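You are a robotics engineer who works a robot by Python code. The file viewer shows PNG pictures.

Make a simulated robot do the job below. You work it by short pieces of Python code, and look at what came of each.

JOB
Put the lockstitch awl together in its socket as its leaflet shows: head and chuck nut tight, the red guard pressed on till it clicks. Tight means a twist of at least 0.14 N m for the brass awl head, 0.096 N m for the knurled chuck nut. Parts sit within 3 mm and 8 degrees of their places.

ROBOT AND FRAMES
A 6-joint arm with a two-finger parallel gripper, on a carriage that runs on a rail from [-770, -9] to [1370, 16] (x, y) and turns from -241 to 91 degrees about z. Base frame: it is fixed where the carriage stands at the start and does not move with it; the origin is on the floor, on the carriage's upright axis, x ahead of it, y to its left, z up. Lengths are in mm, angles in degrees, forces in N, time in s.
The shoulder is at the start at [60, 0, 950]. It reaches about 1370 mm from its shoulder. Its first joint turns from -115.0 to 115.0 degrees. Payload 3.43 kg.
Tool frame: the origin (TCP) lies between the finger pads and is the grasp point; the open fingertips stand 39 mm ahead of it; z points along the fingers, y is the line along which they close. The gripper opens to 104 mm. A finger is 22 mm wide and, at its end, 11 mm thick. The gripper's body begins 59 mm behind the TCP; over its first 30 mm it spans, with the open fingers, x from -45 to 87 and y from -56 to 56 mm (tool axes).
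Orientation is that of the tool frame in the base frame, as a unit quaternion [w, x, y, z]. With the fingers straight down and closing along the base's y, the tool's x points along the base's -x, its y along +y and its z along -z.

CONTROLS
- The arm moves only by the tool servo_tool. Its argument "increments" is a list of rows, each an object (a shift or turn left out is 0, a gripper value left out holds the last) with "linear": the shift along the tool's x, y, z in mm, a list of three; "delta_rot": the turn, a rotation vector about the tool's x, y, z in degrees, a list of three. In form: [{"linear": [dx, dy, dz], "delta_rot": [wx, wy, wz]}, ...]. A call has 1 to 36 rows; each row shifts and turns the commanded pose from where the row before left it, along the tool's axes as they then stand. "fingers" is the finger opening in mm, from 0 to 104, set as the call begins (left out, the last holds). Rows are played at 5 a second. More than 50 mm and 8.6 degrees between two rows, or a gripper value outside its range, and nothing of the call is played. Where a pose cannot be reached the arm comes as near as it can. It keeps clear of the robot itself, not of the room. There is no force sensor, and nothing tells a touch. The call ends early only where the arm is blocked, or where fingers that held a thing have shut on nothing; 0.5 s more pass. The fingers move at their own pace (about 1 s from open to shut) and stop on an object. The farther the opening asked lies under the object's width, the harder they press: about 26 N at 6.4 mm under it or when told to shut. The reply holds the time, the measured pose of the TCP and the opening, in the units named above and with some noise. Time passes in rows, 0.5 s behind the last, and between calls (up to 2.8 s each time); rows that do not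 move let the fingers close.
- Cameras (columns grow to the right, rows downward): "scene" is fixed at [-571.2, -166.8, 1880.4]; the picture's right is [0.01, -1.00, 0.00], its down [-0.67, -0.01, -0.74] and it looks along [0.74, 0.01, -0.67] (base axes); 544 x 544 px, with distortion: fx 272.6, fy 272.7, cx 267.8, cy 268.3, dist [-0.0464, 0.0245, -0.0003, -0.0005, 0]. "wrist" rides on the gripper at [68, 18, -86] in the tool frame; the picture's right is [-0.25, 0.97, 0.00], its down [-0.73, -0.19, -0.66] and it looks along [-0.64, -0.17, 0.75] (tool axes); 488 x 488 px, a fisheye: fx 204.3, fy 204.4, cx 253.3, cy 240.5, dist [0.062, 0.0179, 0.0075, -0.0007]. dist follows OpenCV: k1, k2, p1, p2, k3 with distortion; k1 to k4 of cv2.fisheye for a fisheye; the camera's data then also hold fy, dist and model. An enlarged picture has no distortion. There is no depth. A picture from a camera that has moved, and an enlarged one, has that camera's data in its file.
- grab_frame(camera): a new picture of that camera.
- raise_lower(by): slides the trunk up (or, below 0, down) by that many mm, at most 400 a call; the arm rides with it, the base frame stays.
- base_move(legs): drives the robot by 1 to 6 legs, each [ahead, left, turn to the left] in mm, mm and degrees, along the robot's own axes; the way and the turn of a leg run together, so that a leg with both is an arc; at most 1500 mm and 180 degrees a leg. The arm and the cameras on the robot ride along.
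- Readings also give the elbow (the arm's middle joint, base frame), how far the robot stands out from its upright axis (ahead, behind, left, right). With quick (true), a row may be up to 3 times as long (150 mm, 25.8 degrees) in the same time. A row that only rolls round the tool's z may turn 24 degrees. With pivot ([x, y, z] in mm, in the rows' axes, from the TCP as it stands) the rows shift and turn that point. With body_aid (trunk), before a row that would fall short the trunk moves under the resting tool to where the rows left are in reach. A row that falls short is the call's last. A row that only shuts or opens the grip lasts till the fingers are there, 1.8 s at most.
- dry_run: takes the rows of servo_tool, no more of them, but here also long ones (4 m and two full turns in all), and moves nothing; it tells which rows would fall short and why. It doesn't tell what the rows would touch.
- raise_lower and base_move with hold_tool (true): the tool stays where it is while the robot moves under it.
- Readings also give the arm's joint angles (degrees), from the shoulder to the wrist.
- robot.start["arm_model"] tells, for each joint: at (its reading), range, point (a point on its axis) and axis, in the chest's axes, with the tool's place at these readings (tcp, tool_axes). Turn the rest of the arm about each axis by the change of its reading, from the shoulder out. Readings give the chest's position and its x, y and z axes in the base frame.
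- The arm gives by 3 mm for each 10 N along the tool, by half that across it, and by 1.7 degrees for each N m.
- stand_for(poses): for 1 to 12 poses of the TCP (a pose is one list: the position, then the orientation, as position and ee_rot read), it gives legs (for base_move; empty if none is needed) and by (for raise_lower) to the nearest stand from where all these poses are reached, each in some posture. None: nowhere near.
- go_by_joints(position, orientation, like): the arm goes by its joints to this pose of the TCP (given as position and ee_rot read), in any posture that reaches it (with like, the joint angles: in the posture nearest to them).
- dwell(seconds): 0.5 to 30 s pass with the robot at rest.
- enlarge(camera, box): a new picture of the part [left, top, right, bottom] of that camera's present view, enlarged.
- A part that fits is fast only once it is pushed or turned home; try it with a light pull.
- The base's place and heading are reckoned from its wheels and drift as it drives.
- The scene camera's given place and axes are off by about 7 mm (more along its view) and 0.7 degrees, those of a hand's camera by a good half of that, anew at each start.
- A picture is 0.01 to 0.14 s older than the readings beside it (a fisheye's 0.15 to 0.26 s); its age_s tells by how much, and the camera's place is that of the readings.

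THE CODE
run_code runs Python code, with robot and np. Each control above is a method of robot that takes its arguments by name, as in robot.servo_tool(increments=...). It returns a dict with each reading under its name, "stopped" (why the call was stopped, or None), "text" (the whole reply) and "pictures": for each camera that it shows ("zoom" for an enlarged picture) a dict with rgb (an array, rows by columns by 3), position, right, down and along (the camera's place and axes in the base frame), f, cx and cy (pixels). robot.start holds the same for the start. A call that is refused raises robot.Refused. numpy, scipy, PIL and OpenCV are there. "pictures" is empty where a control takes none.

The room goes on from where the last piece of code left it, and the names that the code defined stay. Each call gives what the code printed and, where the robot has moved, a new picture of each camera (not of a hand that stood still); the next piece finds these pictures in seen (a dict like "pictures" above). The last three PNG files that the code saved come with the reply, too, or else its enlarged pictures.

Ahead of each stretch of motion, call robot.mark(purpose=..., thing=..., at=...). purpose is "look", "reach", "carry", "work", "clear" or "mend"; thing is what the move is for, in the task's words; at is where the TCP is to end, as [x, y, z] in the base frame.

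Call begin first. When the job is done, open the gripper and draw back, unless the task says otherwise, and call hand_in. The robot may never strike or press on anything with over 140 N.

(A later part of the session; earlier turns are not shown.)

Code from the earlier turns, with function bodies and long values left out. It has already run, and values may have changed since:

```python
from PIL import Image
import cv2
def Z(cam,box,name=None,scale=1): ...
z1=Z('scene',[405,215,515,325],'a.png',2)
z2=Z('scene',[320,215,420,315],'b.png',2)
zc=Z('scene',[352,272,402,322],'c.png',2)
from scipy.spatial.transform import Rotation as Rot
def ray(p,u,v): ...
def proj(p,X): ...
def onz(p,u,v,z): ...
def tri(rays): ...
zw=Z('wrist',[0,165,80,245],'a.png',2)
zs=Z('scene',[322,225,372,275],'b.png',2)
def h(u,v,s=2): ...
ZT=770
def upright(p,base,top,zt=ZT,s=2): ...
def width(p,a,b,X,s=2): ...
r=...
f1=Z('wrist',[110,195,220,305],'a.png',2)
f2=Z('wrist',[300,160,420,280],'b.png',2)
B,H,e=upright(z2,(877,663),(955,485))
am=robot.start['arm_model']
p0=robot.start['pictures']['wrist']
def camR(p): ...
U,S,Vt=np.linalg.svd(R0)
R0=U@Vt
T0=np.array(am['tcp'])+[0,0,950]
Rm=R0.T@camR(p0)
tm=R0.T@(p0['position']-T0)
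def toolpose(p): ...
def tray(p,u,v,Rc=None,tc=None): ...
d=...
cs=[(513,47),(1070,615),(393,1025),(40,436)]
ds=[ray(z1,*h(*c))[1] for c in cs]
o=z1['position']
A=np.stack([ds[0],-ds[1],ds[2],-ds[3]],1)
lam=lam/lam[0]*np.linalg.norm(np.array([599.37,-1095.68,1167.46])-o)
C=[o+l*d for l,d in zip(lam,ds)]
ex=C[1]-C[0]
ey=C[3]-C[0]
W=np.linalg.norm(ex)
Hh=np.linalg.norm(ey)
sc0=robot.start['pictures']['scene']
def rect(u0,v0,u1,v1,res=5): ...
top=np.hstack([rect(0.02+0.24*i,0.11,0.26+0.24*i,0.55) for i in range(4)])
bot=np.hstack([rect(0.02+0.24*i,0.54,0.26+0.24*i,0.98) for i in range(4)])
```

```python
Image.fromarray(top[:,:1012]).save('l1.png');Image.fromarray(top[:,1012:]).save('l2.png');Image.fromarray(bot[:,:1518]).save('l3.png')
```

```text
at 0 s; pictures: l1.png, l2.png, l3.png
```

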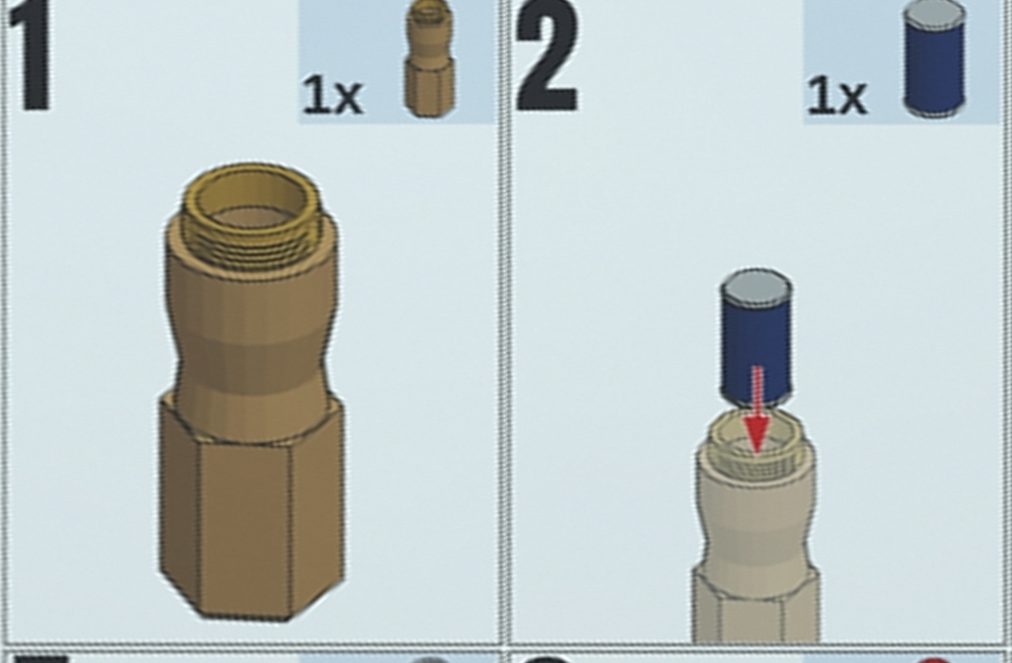

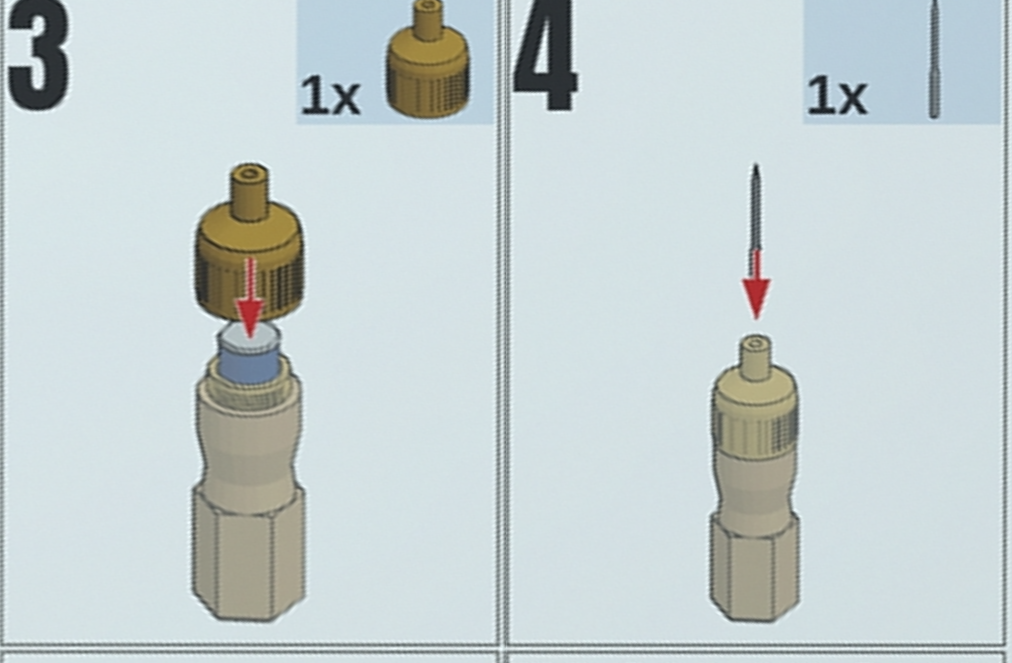

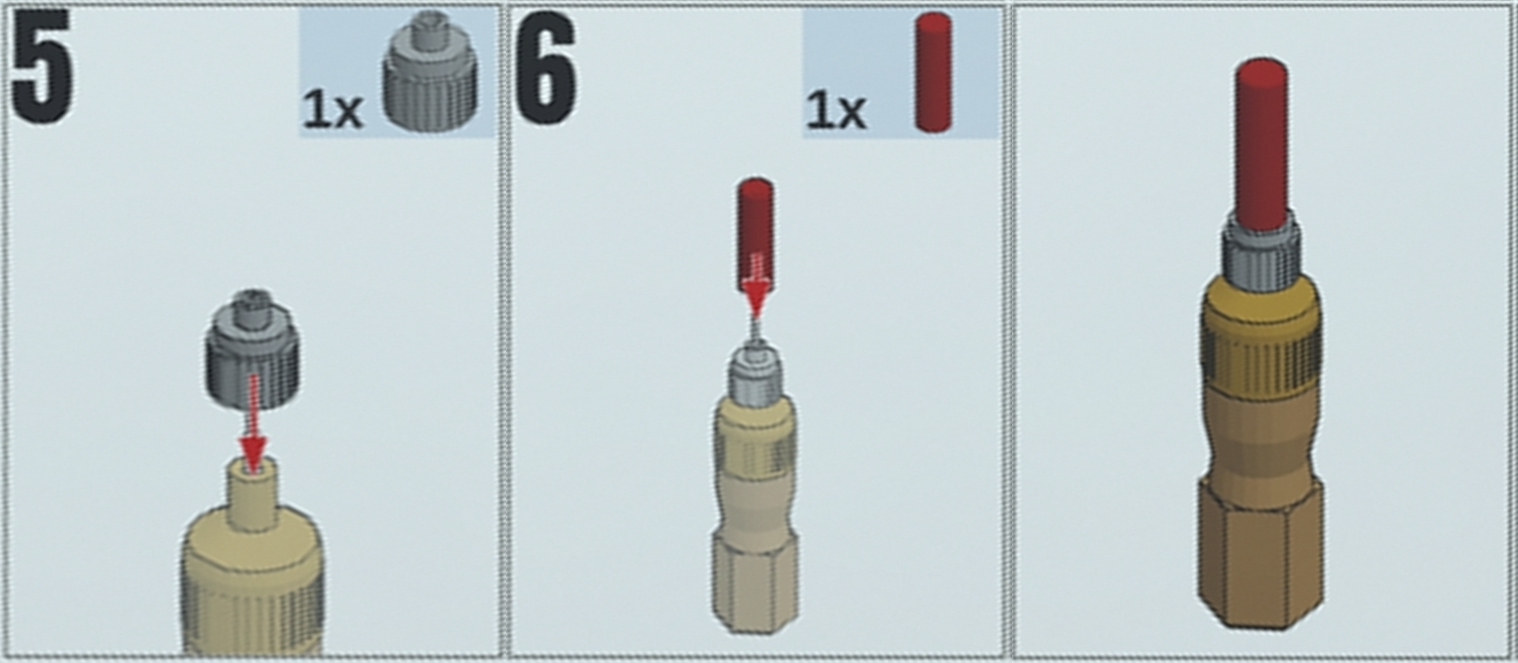

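```python
a=onz(z2,*h(445,513),ZT); b=onz(z2,*h(617,515),ZT); print(a,b); yc=(a[1]+b[1])/2
def ony(p,q,y):
    o,d=ray(p,*h(*q)); return o+d*(y-o[1])/d[1]
for q in [(625,428),(650,350),(610,235),(535,98)]: print(q,ony(z2,q,yc))
s=ony(z2,(618,318),yc+6); print('strap root',s)
o,d=ray(z2,*h(548,358)); print('strap out',o+d*(s[0]-o[0])/d[0])

def Raz(az):
    a=np.radians(az); x=np.array([np.cos(a),np.sin(a),0]); z=np.array([0,0,-1.]); return np.stack([x,np.cross(z,x),z],1)
def azof(R): return np.degrees(np.arctan2(R[1,0],R[0,0]))
def rows_from(poses,P,R):
    rows=[]
    for Pn,Rn in poses:
        rows.append({'linear':(R.T@(np.array(Pn)-P)).tolist(),'delta_rot':Rot.from_matrix(R.T@Rn).as_rotvec(degrees=True).tolist()})
        P,R=np.array(Pn,float),Rn
    return rows
def ease(n):
    if n<5: return np.arange(1,n+1)/n
    w=np.ones(n); w[0]=w[-1]=0.35; w[1]=w[-2]=0.75
    return np.cumsum(w)/w.sum()
def seg(P,az,P1,az1,v=45,w=8.3,e=True):
    P=np.array(P,float);P1=np.array(P1,float)
    n=max(np.linalg.norm(P1-P)/v,abs(az1-az)/w,1e-6)
    if e and n>=3: ss=ease(int(np.ceil(n+1.8)))
    else: n=int(np.ceil(n)); ss=np.arange(1,n+1)/n
    return [(P+(P1-P)*s,Raz(az+(az1-az)*s)) for s in ss]
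cmdP=T0.copy(); cmdAz=180.
ps=seg(cmdP,cmdAz,[672,-640,960],57)
r=robot.dry_run(increments=rows_from(ps,cmdP,Raz(cmdAz))); print(len(ps),r['text'])
```

```text
[ 723.39 -735.11  770.  ] [ 722.98 -835.24  770.  ]
(625, 428) [ 649.99 -785.17  894.28]
(650, 350) [ 652.47 -785.17  945.12]
(610, 235) [ 738.57 -785.17  957.77]
(535, 98) [ 886.18 -785.17  950.65]
strap root [ 686.12 -779.17  940.73]
strap out [ 686.12 -748.74  913.37]
19 would fall short: row 10, 11, 12, 13, 14, 15, 16, 17, 18, 19 (row 10: the arm would meet the robot's body; short by 28.0 mm and 4.0 degrees; no clear posture reaches the last pose from here; with body_aid the robot looks for a place from which the rows are in reach)
at 0 s; pictures: scene, wrist
```

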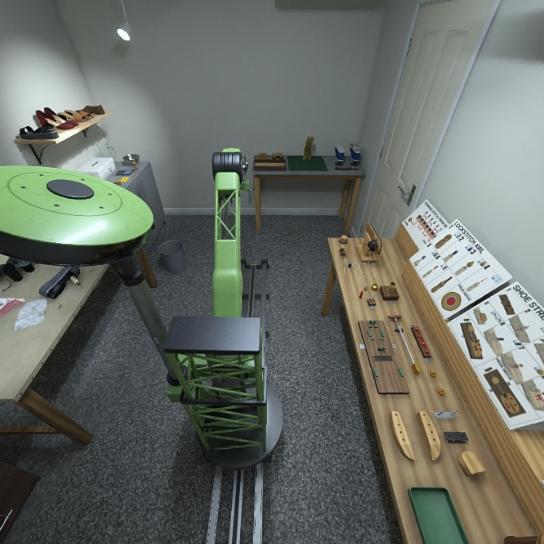

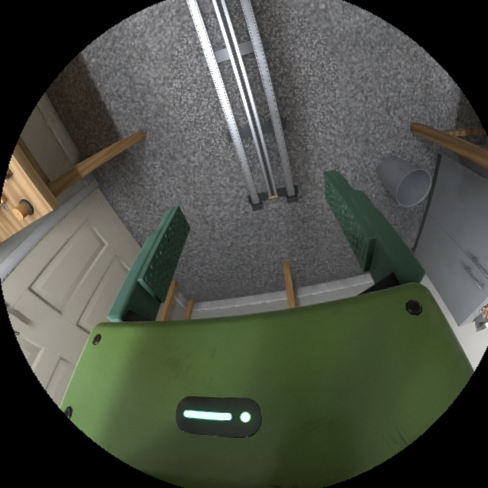

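```python
def quat(R):
    q=Rot.from_matrix(R).as_quat(); return [float(q[3]),float(q[0]),float(q[1]),float(q[2])]
pts=[[676,-650,830],[426,-658,830],[489,-702,812],[494,-753,820],[384,-707,850],[445,-819,890],[445,-819,1050]]
poses=[p+quat(Raz(57)) for p in pts]+[[445,-819,900]+quat(Raz(237))]
print(robot.stand_for(poses=poses))
# how far does joint 1 go at various radii and heights
for rad in (800,950,1100):
  for z in (830,1050):
    out=[]
    for a in (-15,-25,-35,25,35):
        P1=[60+rad*np.cos(np.radians(a)),rad*np.sin(np.radians(a)),z]
        r=robot.dry_run(increments=rows_from([(np.array(P1),Raz(180+a))],cmdP,Raz(180))); out.append((a,'short' not in r['text']))
    print(rad,z,out)
print(r['text'])
```

```text
{'stopped': None, 'text': 'legs: [[138.7, 1.6, 0.0], [0.0, 0.0, 15.0]]\nby: 0.0', 'legs': [[138.7, 1.6, 0.0], [0.0, 0.0, 15.0]], 'by': 0.0, 'pictures': {}}
800 830 [(-15, True), (-25, False), (-35, False), (25, False), (35, False)]
800 1050 [(-15, True), (-25, False), (-35, False), (25, False), (35, False)]
950 830 [(-15, True), (-25, False), (-35, False), (25, False), (35, False)]
950 1050 [(-15, True), (-25, False), (-35, False), (25, False), (35, False)]
1100 830 [(-15, True), (-25, False), (-35, False), (25, False), (35, False)]
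1100 1050 [(-15, True), (-25, False), (-35, False), (25, False), (35, False)]
would fall short: row 1 (row 1: the arm would meet the robot's body; short by 276.0 mm and 16.0 degrees; no clear posture reaches the last pose from here; with body_aid the robot looks for a place from which the rows are in reach)
at 0 s; pictures: scene, wrist
```

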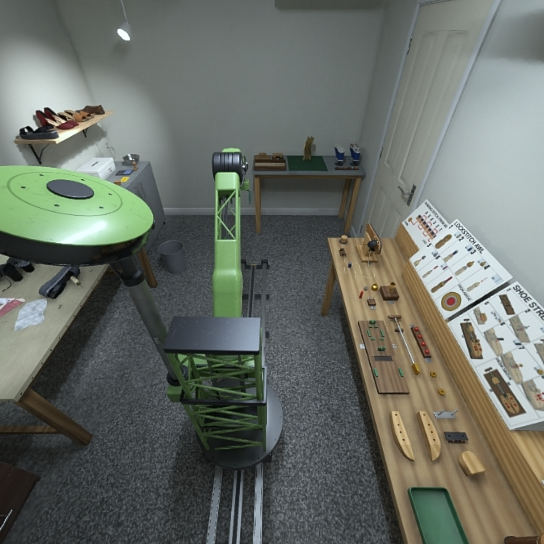

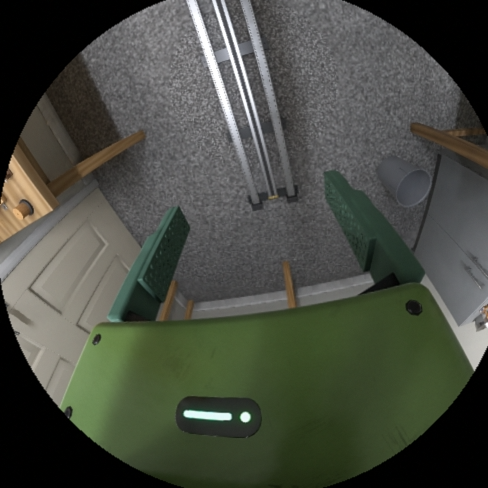

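```python
for rad,z in ((750,830),(880,900),(880,1050)):
    out=[]
    for a in (-16,-17,-18,-19,-20,-21,-22,-23):
        P1=[60+rad*np.cos(np.radians(a)),rad*np.sin(np.radians(a)),z]
        r=robot.dry_run(increments=rows_from([(np.array(P1),Raz(180+a))],cmdP,Raz(180))); out.append((a,'short' not in r['text']))
    print(rad,z,out)
```

```text
750 830 [(-16, True), (-17, True), (-18, True), (-19, True), (-20, True), (-21, True), (-22, False), (-23, False)]
880 900 [(-16, True), (-17, True), (-18, True), (-19, True), (-20, True), (-21, True), (-22, False), (-23, False)]
880 1050 [(-16, True), (-17, True), (-18, True), (-19, True), (-20, True), (-21, True), (-22, False), (-23, False)]
at 0 s; pictures: scene, wrist
```

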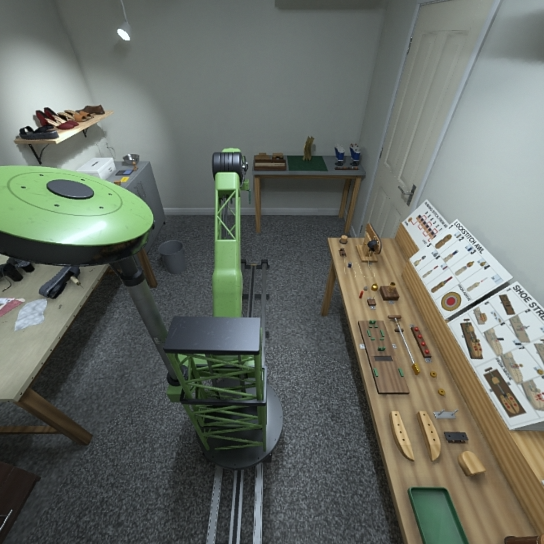

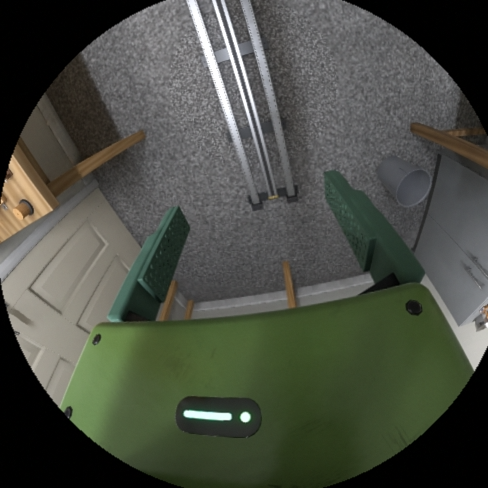

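```python
robot.mark(purpose='reach',thing='bobbin',at=[710,-690,1073])
r=robot.base_move(legs=[[0,0,-46]]); print(r['text'])
for k,p in r['pictures'].items(): print(k,{a:b for a,b in p.items() if a!='rgb'})
LOG=[r]
```

```text
time: 2.5
position: [708.5, -689.2, 1074.1]
ee_rot: [0.001, 0.392, 0.92, 0.0]
opening: 103.8
joint angles: [-1.9, 41.4, 0.0, 73.1, 0.0, 65.5, 1.9]
elbow: [392.5, -386.4, 1432.5]
trunk travel left (down, up): [-565.0, 425.0]
robot x, y, heading: [0.3, 0.6, -46.2]
stands out: [1195.0, 784.0, 1257.0, 820.0]
chest position: [-0.1, 0.2, 949.7]
chest axes: [[0.694, -0.72, 0.0], [0.72, 0.694, -0.0001], [0.0, 0.0, 1.0]]
at 3 s; pictures: scene, wrist
```

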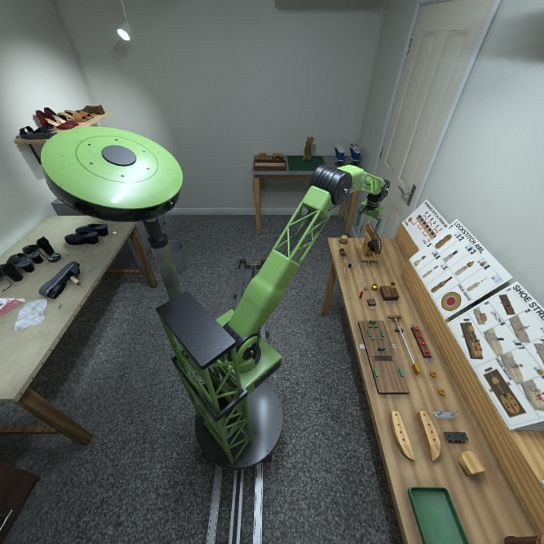

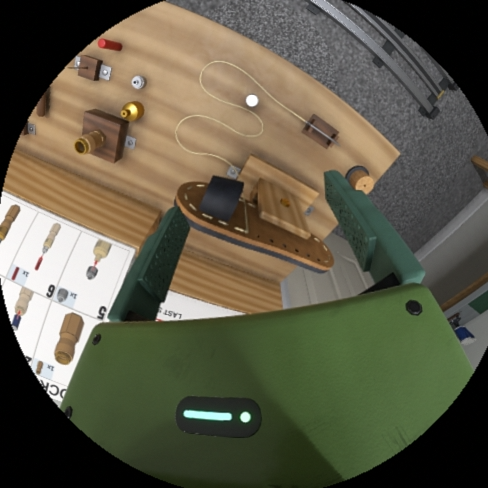

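```python
print(toolpose(seen['wrist']))
w1a=Z('wrist',[60,35,160,165],'a.png',2)
w1b=Z('wrist',[215,75,315,185],'b.png',2)
w1c=Z('wrist',[300,105,405,200],'c.png',2)
```

```text
(array([ 708.18, -690.29, 1073.51]), array([[-0.69,  0.72,  0.  ],
       [ 0.72,  0.69,  0.  ],
       [-0.  ,  0.  , -1.  ]]))
at 3 s; pictures: a.png, b.png, c.png
```

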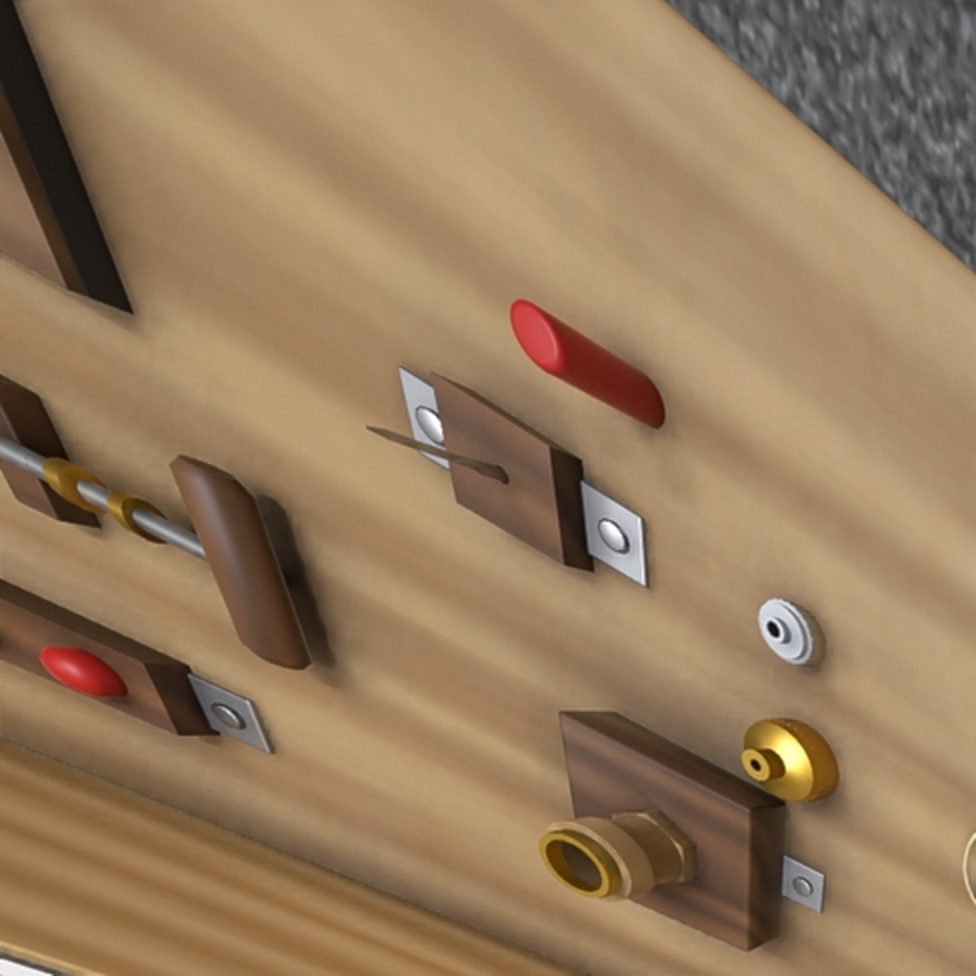

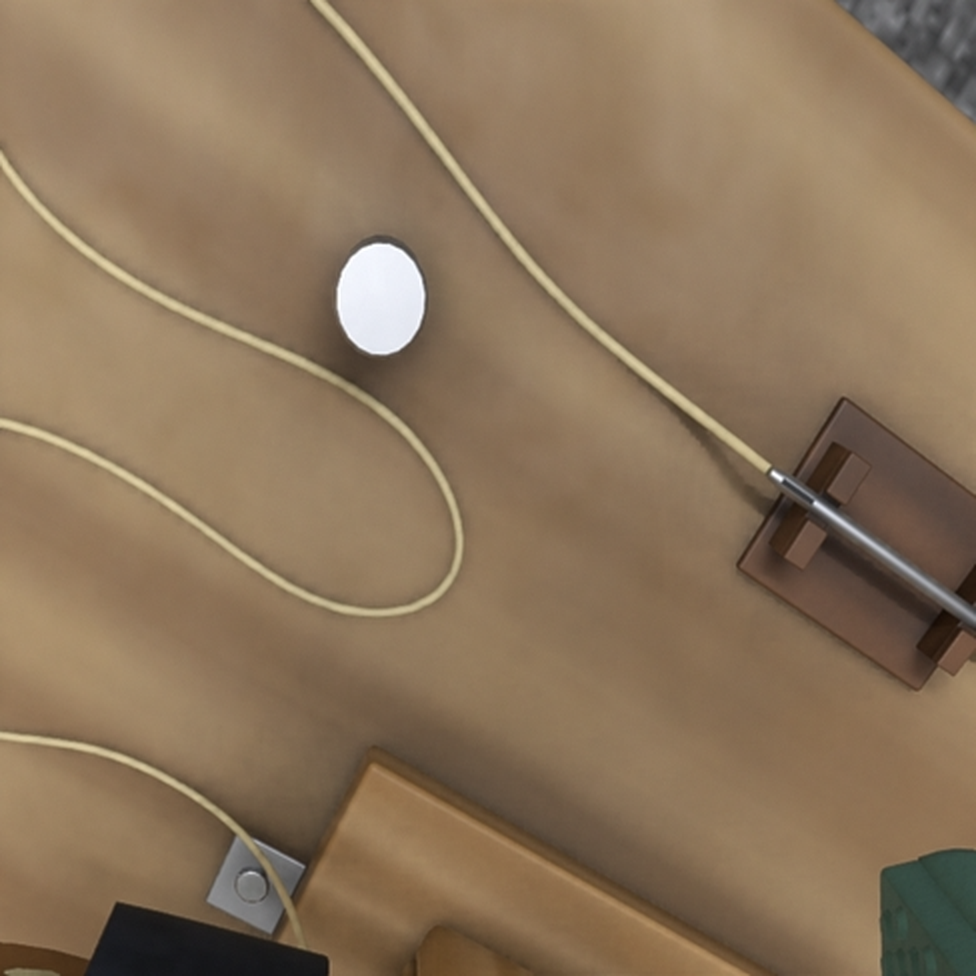

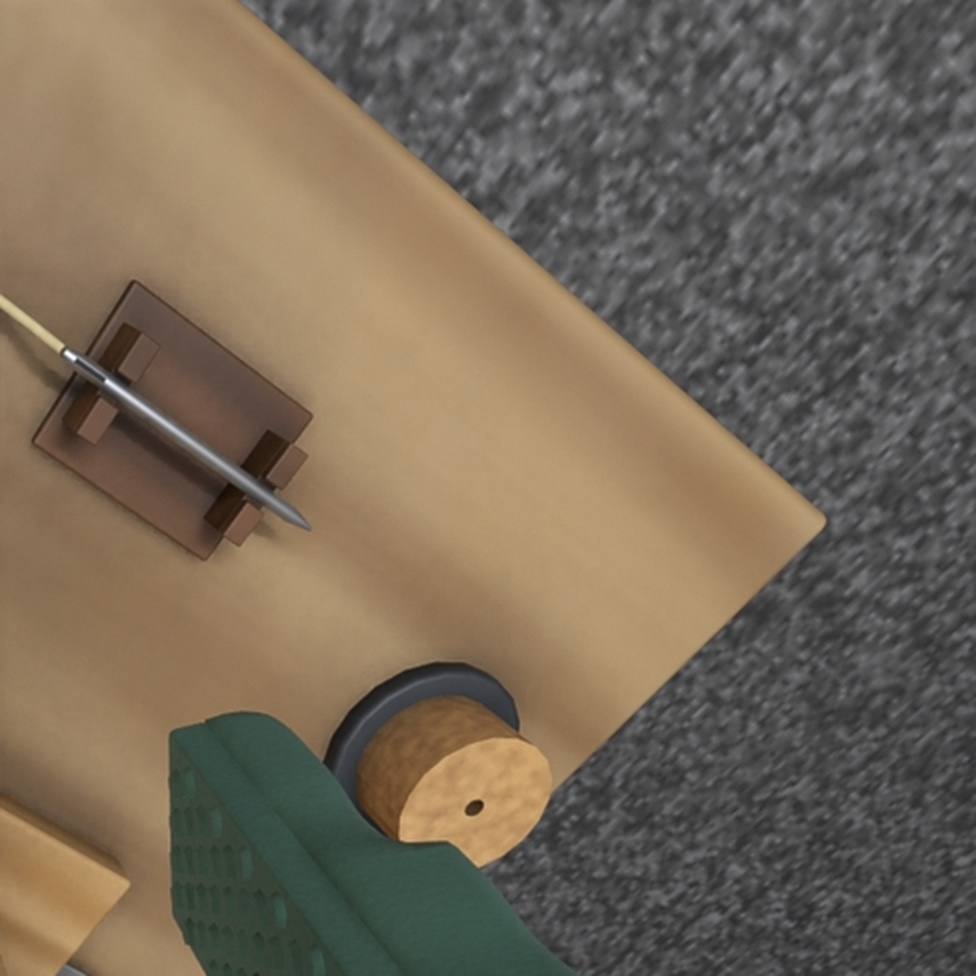

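```python
s1=Z('scene',[348,190,398,240],'d.png',2)
w1d=Z('wrist',[72,100,150,170],'e.png',2)
```

```text
at 3 s; pictures: d.png, e.png
```

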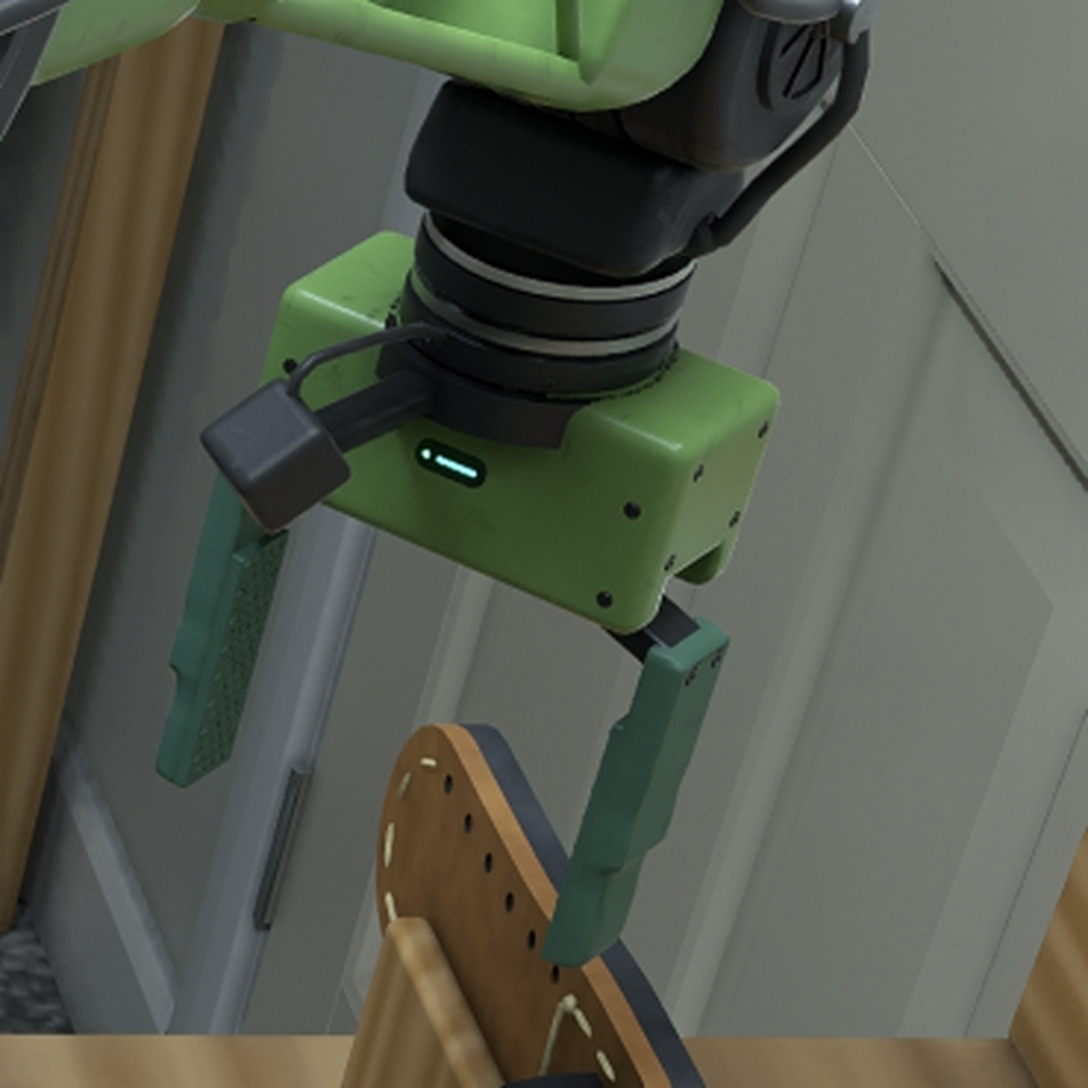

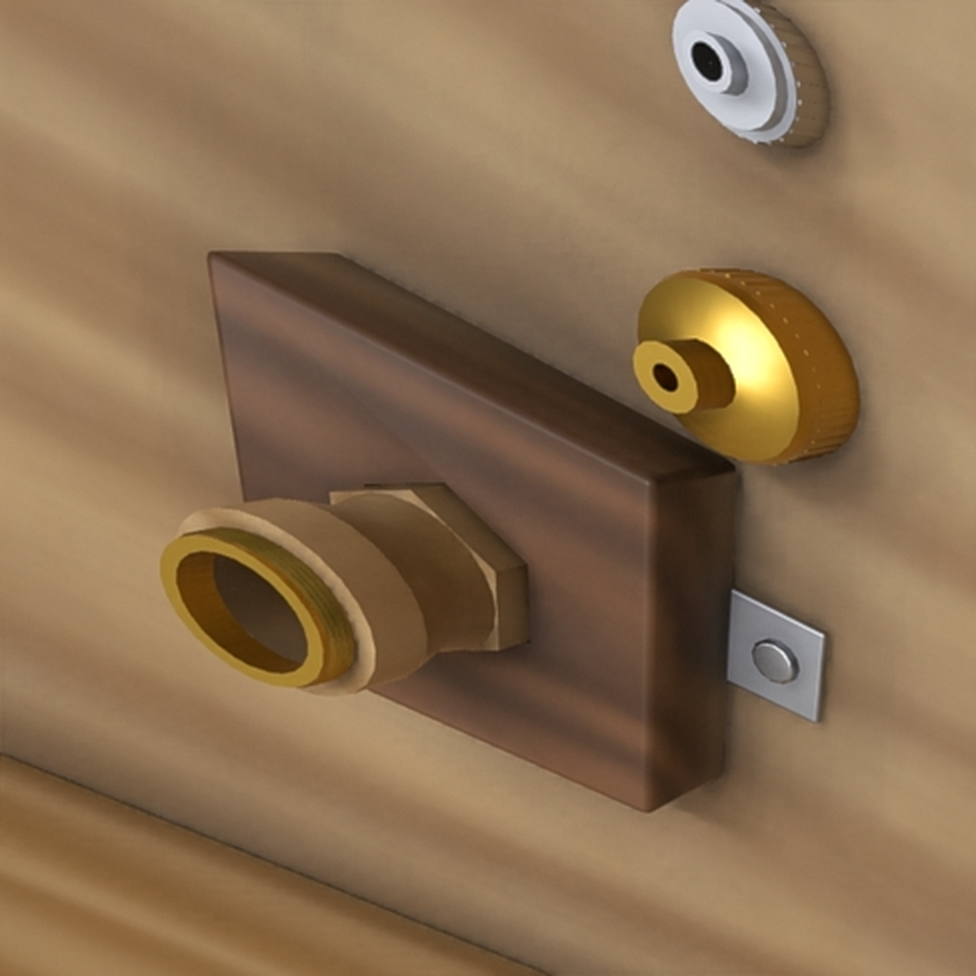

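```python
from scipy.optimize import least_squares
OBS=[]   # (stop, cam, name, dir in camera, sigma rad)
STOP={}
def cdir(p,u,v): return camR(p).T@ray(p,u,v)[1]
def add(stop,cam,p,d,s=2,px=1.5):
    if cam=='wrist' and stop not in STOP: STOP[stop]=toolpose(p)
    for n,q in d.items():
        u,v=h(*q,s); c=cdir(p,u,v)
        OBS.append((stop,cam,n,c/np.linalg.norm(c),max(px/s/p['f']*c[2],1e-4)))
add(0,'wrist',zw,{'cork':(176,873),'stip':(87,756)},px=2)
add(0,'wrist',f1,{'T+-':(659,147),'T--':(757,313),'B+-':(347,712)},px=5)
add(0,'wrist',f2,{'T++':(164,214),'T-+':(166,385),'B++':(474,632),'B-+':(430,850)},px=5)
add(0,'scene',zs,{'cork':(484,265),'stip':(430,481),'bob':(611,822),'scr_c':(1042,827)})
add(0,'scene',zc,{'guard':(220,424),'nut':(309,318),'head':(521,251),'ring':(890,257),'ntip':(483,506),'scr_n1':(388,574),'scr_n2':(456,762),'scr_s2':(857,645)})
add(1,'wrist',w1a,{'guard':(534,335),'ntip':(366,427),'scr_n1':(612,535)},px=2)
add(1,'wrist',w1b,{'bob':(381,299),'scr_c':(251,886)})
add(1,'wrist',w1c,{'cork':(474,807),'stip':(311,528)})
add(1,'wrist',w1d,{'nut':(707,61),'head':(666,377),'ring':(243,613),'scr_s1':(773,662)})
add(1,'scene',s1,{'T++':(186,787),'T-+':(229,757),'T+-':(541,955)},px=3)
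SR0=camR(sc0); SP0=np.array(sc0['position'])
LM={}
def BA(sp=0.3,sr=0.03,verbose=True):
    global Rw,tw,SR,SP,LM,PADS,DSTOP
    names=sorted({o[2] for o in OBS if o[2][0] not in 'TB'})
    names=[n for n in names if sum(o[2]==n for o in OBS)>1]
    stops=sorted(STOP)
    for n in names:
        if n not in LM:
            rs=[]
            for st,cam,nn,c,sg in OBS:
                if nn==n:
                    if cam=='scene': rs.append((SP0,SR0@c))
                    else: P,R=STOP[st]; rs.append((P+R@tm,R@Rm@c))
            LM[n]=tri(rs)[0]
    use=[o for o in OBS if o[2] in names or o[2][0] in 'TB']
    def unpack(x):
        Rw=Rot.from_rotvec(x[0:3],degrees=True).as_matrix()@Rm; tw=tm+x[3:6]
        SR=Rot.from_rotvec(x[6:9],degrees=True).as_matrix()@SR0; SP=SP0+x[9:12]
        L={n:x[15+3*i:18+3*i] for i,n in enumerate(names)}; k=15+3*len(names)
        D=x[k:].reshape(-1,6); Ms=Rot.from_rotvec(D[:,3:],degrees=True).as_matrix()
        S={s:(STOP[s][0]+D[i,:3],Ms[i]@STOP[s][1]) for i,s in enumerate(stops)}
        return Rw,tw,SR,SP,x[12:15],L,S,D
    def f(x):
        Rw,tw,SR,SP,pad,L,S,D=unpack(x); res=[]
        for st,cam,n,c,sg in use:
            P,R=S[st]
            if n[0] in 'TB': X=P+R@np.array([pad[0]*(1 if n[1]=='+' else -1),52*(1 if n[2]=='+' else -1),pad[1] if n[0]=='T' else pad[2]])
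            else: X=L[n]
            v=SR.T@(X-SP) if cam=='scene' else Rw.T@(R.T@(X-P)-tw)
            res.append((v/np.linalg.norm(v)-c)/sg)
        W=np.array([[1.5]*3+[0.1]*3 if s==0 else [sp]*3+[sr]*3 for s in stops])
        return np.concatenate(res+[x[0:3]/0.3,x[3:6]/3,x[6:9]/0.6,x[9:12]/7,(pad-[11,39,-29])/[1,1,5],(D/W).ravel()])
    x0=np.concatenate([np.zeros(12),[11,39,-29]]+[LM[n] for n in names]+[np.zeros(6*len(stops))])
    s=least_squares(f,x0,method='lm')
    Rw,tw,SR,SP,PADS,L,S,D=unpack(s.x); LM.update(L); DSTOP=dict(zip(stops,D))
    sd=np.sqrt(np.diag(np.linalg.inv(s.jac.T@s.jac)))
    if verbose:
        print('cost',2*s.cost,'n',len(use)); print('wrist',s.x[:6],sd[:6]); print('scene',s.x[6:12],'pad',PADS)
        for i,n in enumerate(names): print(n,LM[n],sd[15+3*i:18+3*i])
        e=np.linalg.norm(s.fun[:3*len(use)].reshape(-1,3),axis=1)
        print([(o[0],o[1],o[2],round(x,1)) for o,x in zip(use,e) if x>2])
BA()
```

```text
cost 9.640019710481065 n 32
wrist [0.01 0.2  0.02 0.39 1.31 0.54] [0.13 0.2  0.13 0.42 0.39 1.08]
scene [ 0.08 -0.3   0.13  4.09 -0.83 -2.97] pad [ 10.46  38.88 -29.06]
bob [ 681.35 -642.76  811.27] [0.86 0.91 1.71]
cork [ 938.45 -655.4   819.19] [2.15 1.12 2.16]
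guard [ 430.79 -651.72  825.61] [1.23 1.08 1.87]
head [ 497.07 -745.62  821.37] [1.   1.06 1.76]
ntip [ 389.24 -700.92  841.79] [1.32 1.15 1.87]
nut [ 491.87 -694.91  801.34] [1.03 1.04 1.82]
ring [ 450.46 -810.62  866.81] [1.09 1.15 1.7 ]
scr_c [ 713.51 -777.93  783.54] [1.14 1.19 1.94]
scr_n1 [ 419.7  -700.67  783.3 ] [1.34 1.23 2.06]
stip [ 854.28 -626.37  798.9 ] [1.56 1.06 1.99]
[]
at 3 s; pictures: none, as the robot has not moved
```

```python
def now():
    return toolpose(robot.grab_frame(camera='wrist')['pictures']['wrist'])
cP,cR=now(); cAz=azof(cR)
def play(poses,fingers=None,az=None,quiet=False,**kw):
    global cP,cR,cAz,last
    rows=rows_from(poses,cP,cR)
    if fingers is not None: kw['fingers']=fingers
    r=robot.servo_tool(increments=rows,**kw); last=r; LOG.append({k:v for k,v in r.items() if k!='pictures'})
    cP,cR=np.array(poses[-1][0],float),poses[-1][1]
    if az is not None: cAz=az
    P,R=now()
    if not quiet or r['stopped']:
        print('t',r['time'],'stop',r['stopped'],'cmd',cP,'cam-cmd',P-cP,'read-cmd',np.array(r['position'])-cP,'rot err',Rot.from_matrix(R@cR.T).as_rotvec(degrees=True),'open',r['opening'],'j',r['joint angles'],'chest',r['chest position'])
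    return r
def go(P1,az=None,fingers=None,v=45,w=8.3,**kw):
    az=cAz if az is None else az
    return play(seg(cP,cAz,P1,az,v,w),fingers,az,**kw)
def cal(p,cam):
    q=dict(p)
    if cam=='scene': M,o=SR,SP
    else:
        P,R=toolpose(p); M,o=R@Rw,P+R@tw
    q.update(position=o,right=M[:,0],down=M[:,1],along=M[:,2]); return q
def look(cam,X,half=None,name=None,scale=2):
    p=cal(robot.grab_frame(camera=cam)['pictures'][cam],cam)
    c=proj(p,X); half=half or (17 if cam=='scene' else 30); n=p['rgb'].shape[0]
    c=np.clip(np.round(c),half,n-half)
    return Z(cam,[int(c[0]-half),int(c[1]-half),int(c[0]+half),int(c[1]+half)],name,scale)
tgt=[LM['bob'][0],LM['bob'][1],900]
robot.mark(purpose='reach',thing='bobbin',at=[float(x) for x in tgt])
r=go(tgt,57,fingers=32)
print(r['text'])
```

```text
t 5.3 stop None cmd [ 681.35 -642.76  900.  ] cam-cmd [-0.19  1.52  0.06] read-cmd [0.25 0.66 0.1 ] rot err [ 0.07  0.13 -0.02] open 32.4 j [-3.0, 44.8, 0.0, 90.2, -0.1, 45.1, 80.0] chest [-0.2, 0.1, 949.7]
time: 5.3
position: [681.6, -642.1, 900.1]
ee_rot: [0.0, 0.879, 0.477, -0.001]
opening: 32.4
joint angles: [-3.0, 44.8, 0.0, 90.2, -0.1, 45.1, 80.0]
elbow: [419.8, -396.9, 1406.2]
joints allow a turn about the tool's z of: [90.0, -250.0]
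trunk travel left (down, up): [-565.0, 425.0]
robot x, y, heading: [0.2, 0.7, -46.2]
stands out: [1195.0, 783.0, 1257.0, 821.0]
chest position: [-0.2, 0.1, 949.7]
chest axes: [[0.6936, -0.7203, -0.0001], [0.7203, 0.6936, 0.0001], [0.0, -0.0001, 1.0]]
at 5 s; pictures: scene, wrist
```

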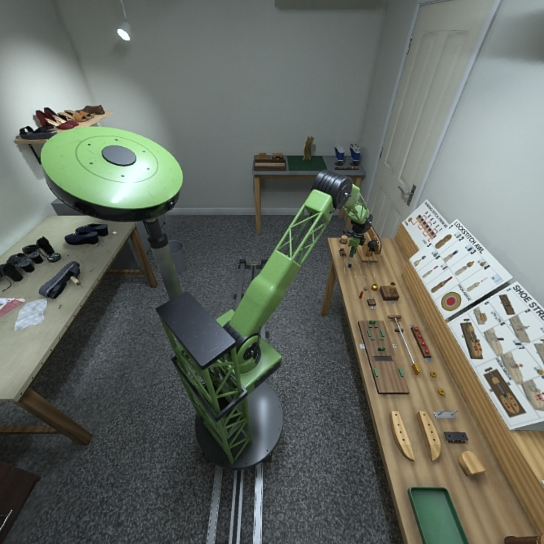

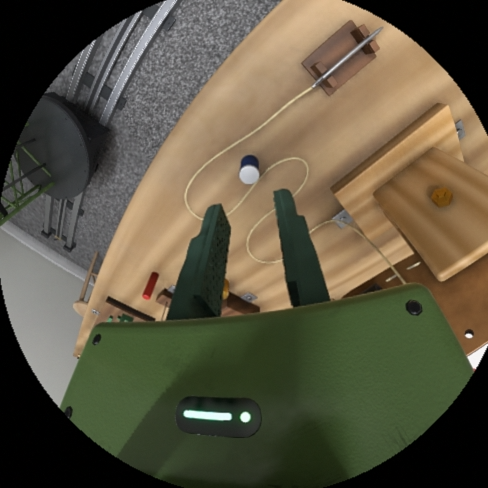

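```python
w2a=Z('wrist',[200,140,300,240],'a.png',2)
w2b=Z('wrist',[130,250,270,320],'b.png',2)
s2=look('scene',[681,-643,850],22,'c.png')
```

```text
at 5 s; pictures: a.png, b.png, c.png
```

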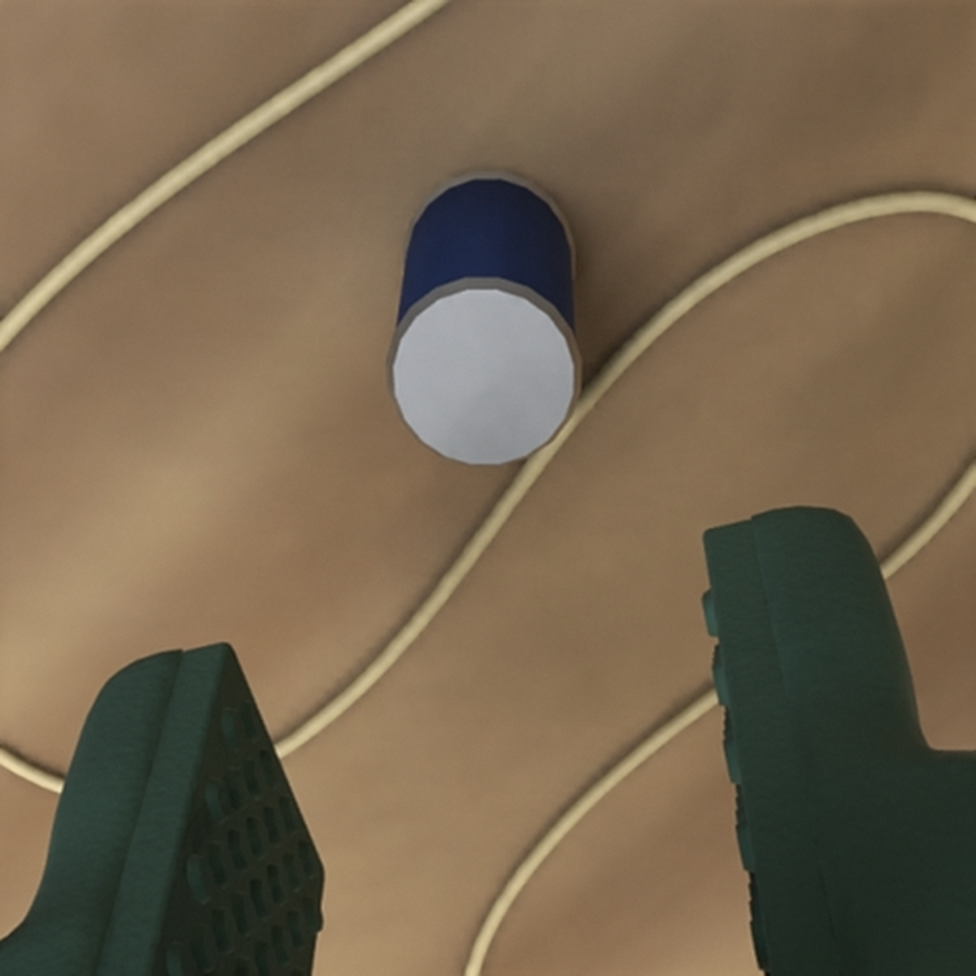

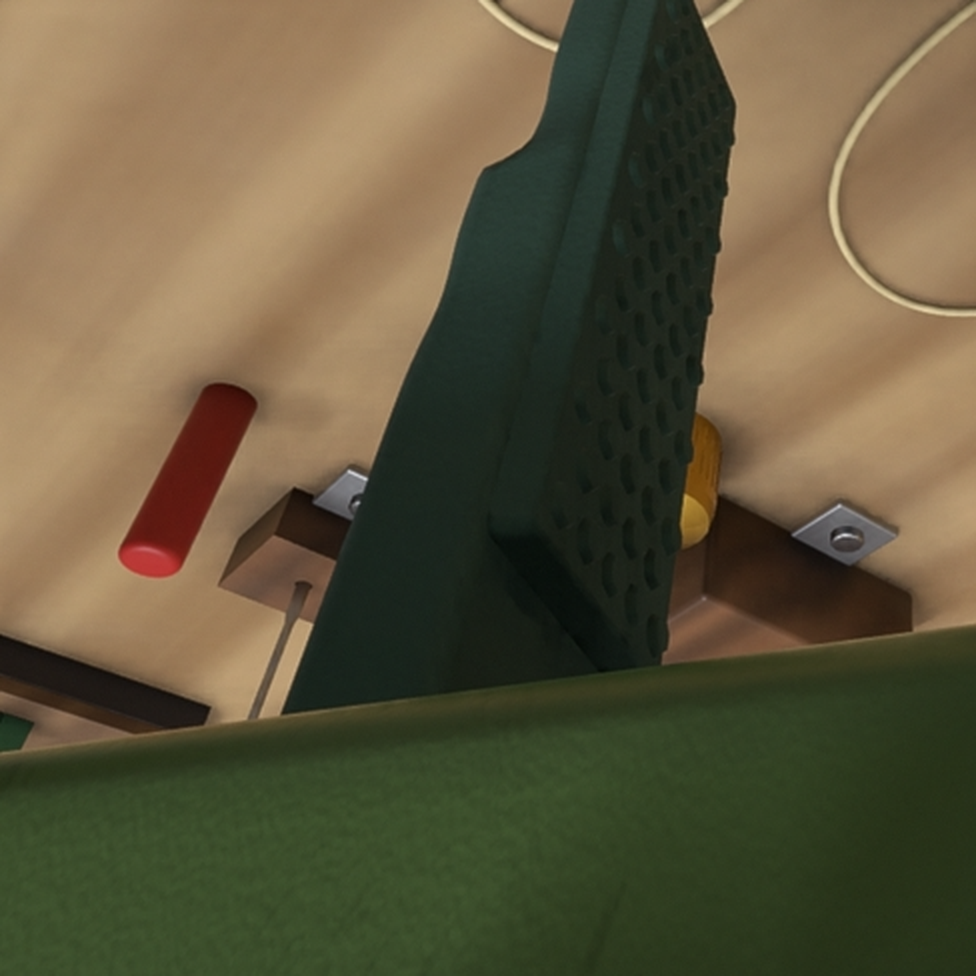

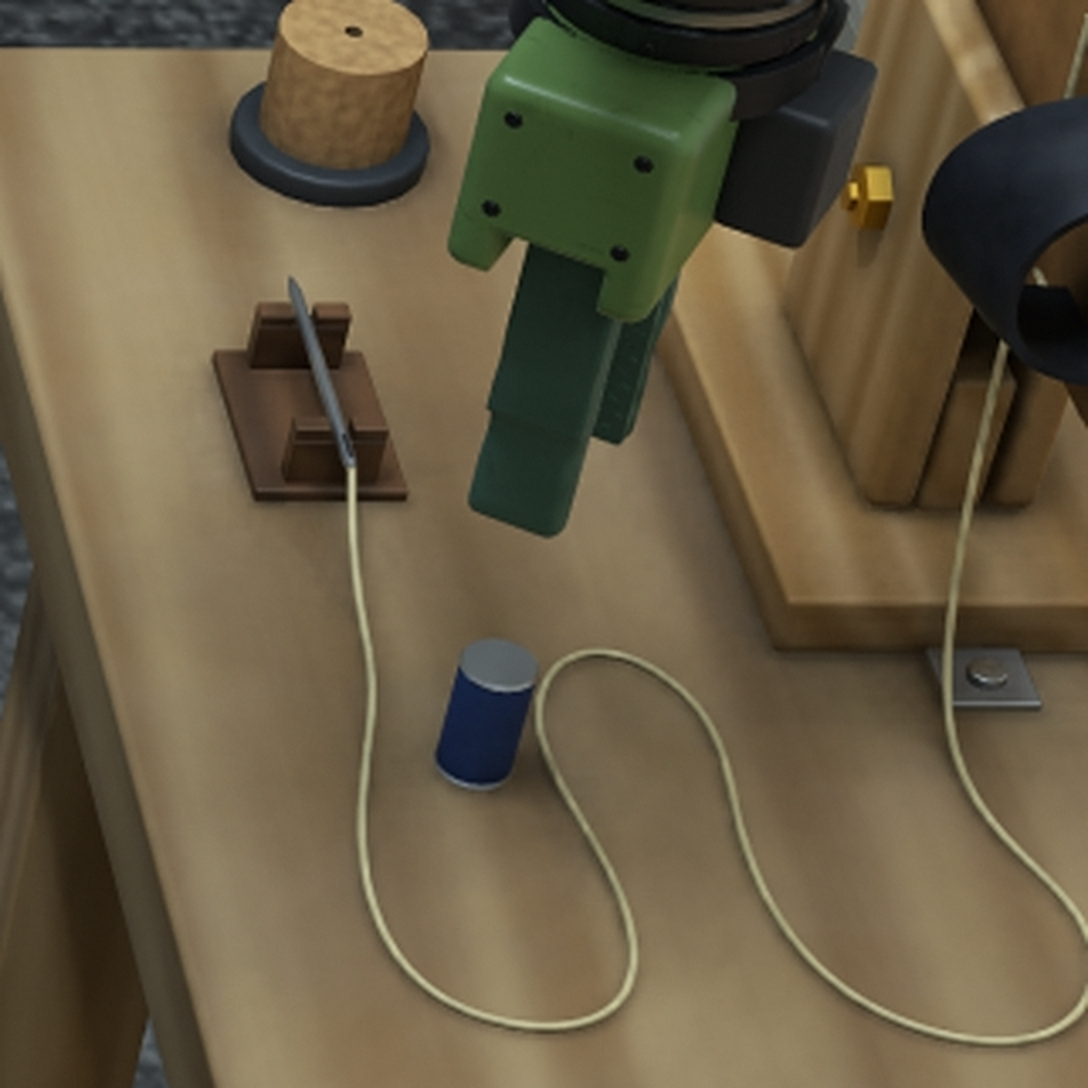

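```python
w2c=look('wrist',LM['scr_c'],25)
w2d=look('wrist',LM['stip'],25)
w2e=look('wrist',onz(cal(w1d,'wrist'),*h(773,662),783.4),25)
def side(ps,name,s=1):
    im=Image.fromarray(np.hstack([p['rgb'] if isinstance(p,dict) else p for p in ps]))
    if s!=1: im=im.resize((int(im.width*s),int(im.height*s)),Image.LANCZOS)
    im.save(name)
side([w2c,w2d,w2e],'d.png')
```

```text
at 5 s; pictures: d.png
```

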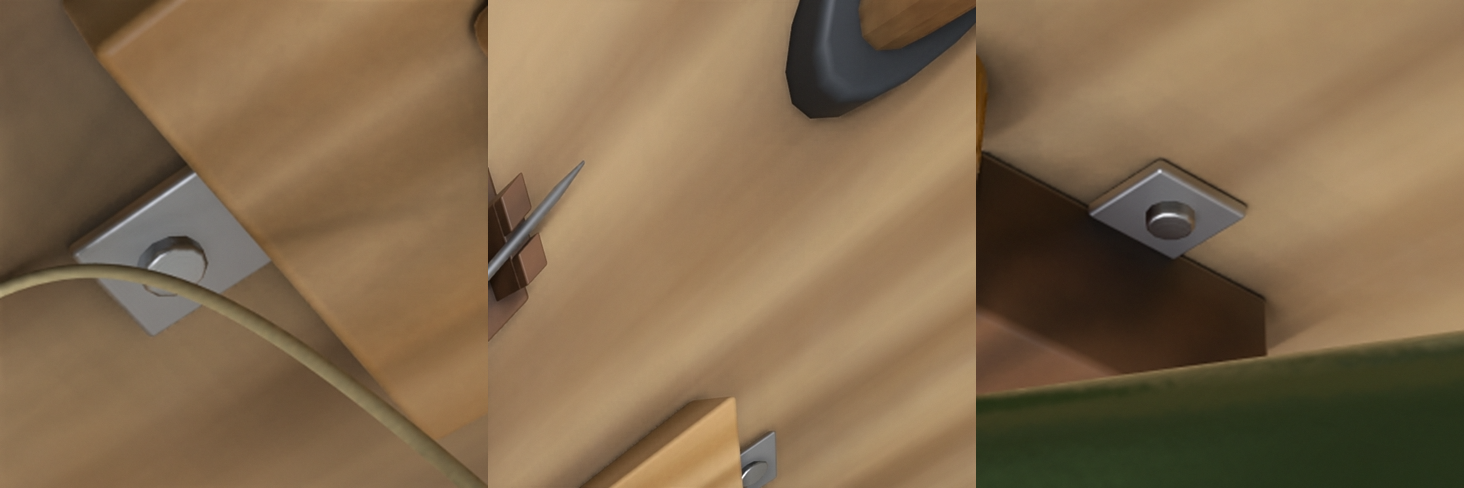

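```python
add(2,'wrist',w2a,{'bob':(484,378)})
add(2,'wrist',w2b,{'guard':(150,561)})
add(2,'wrist',w2c,{'scr_c':(174,270)},s=1,px=3)
add(2,'wrist',w2d,{'stip':(583-488,161)},s=1,px=1.5)
add(2,'wrist',w2e,{'scr_s1':(1171-976,227)},s=1,px=2)
BA()
def tooly(p,q,y,s=2):
    o,d=tray(p,*h(*q,s),Rw,tw); return o+d*(y-o[1])/d[1]
def toolx(p,q,x,s=2):
    o,d=tray(p,*h(*q,s),Rw,tw); return o+d*(x-o[0])/d[0]
print(toolx(w2a,(228,642),PADS[0]),toolx(w2a,(704,531),PADS[0]),toolx(w2a,(325,872),-PADS[0]))
```

```text
cost 302.03708396367006 n 38
wrist [-0.13  0.66 -0.09  0.54  1.17 -1.03] [0.09 0.09 0.12 0.34 0.34 1.03]
scene [  0.26  -0.62  -0.17 -12.95   9.58   0.41] pad [ 10.63  39.12 -29.78]
bob [ 679.48 -640.27  810.23] [0.38 0.37 1.28]
cork [ 933.68 -652.28  822.78] [1.41 0.73 1.86]
guard [ 426.3  -646.56  822.38] [1.   0.69 1.25]
head [ 493.05 -743.35  818.67] [0.76 0.71 1.35]
ntip [ 383.89 -697.54  839.27] [1.09 0.88 1.4 ]
nut [ 487.79 -691.93  798.93] [0.76 0.65 1.36]
ring [ 445.85 -809.4   863.82] [0.89 0.87 1.31]
scr_c [ 710.24 -775.26  782.6 ] [0.54 0.68 1.44]
scr_n1 [ 414.78 -697.01  780.56] [1.1  0.88 1.54]
scr_s1 [ 496.9  -807.17  778.75] [1.24 1.04 1.77]
stip [ 851.06 -624.3   801.42] [0.87 0.56 1.65]
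[(0, 'scene', 'guard', np.float64(3.5)), (1, 'wrist', 'guard', np.float64(4.2)), (1, 'wrist', 'bob', np.float64(2.2)), (1, 'wrist', 'scr_c', np.float64(2.6)), (1, 'wrist', 'stip', np.float64(3.5)), (1, 'wrist', 'scr_s1', np.float64(5.4)), (1, 'scene', 'T+-', np.float64(2.4)), (2, 'wrist', 'guard', np.float64(5.4)), (2, 'wrist', 'scr_c', np.float64(2.3)), (2, 'wrist', 'stip', np.float64(5.4)), (2, 'wrist', 'scr_s1', np.float64(5.6))]
[ 10.63 -17.12  26.45] [10.63 17.   26.32] [-10.63 -17.09  26.83]
at 5 s; pictures: none, as the robot has not moved
```

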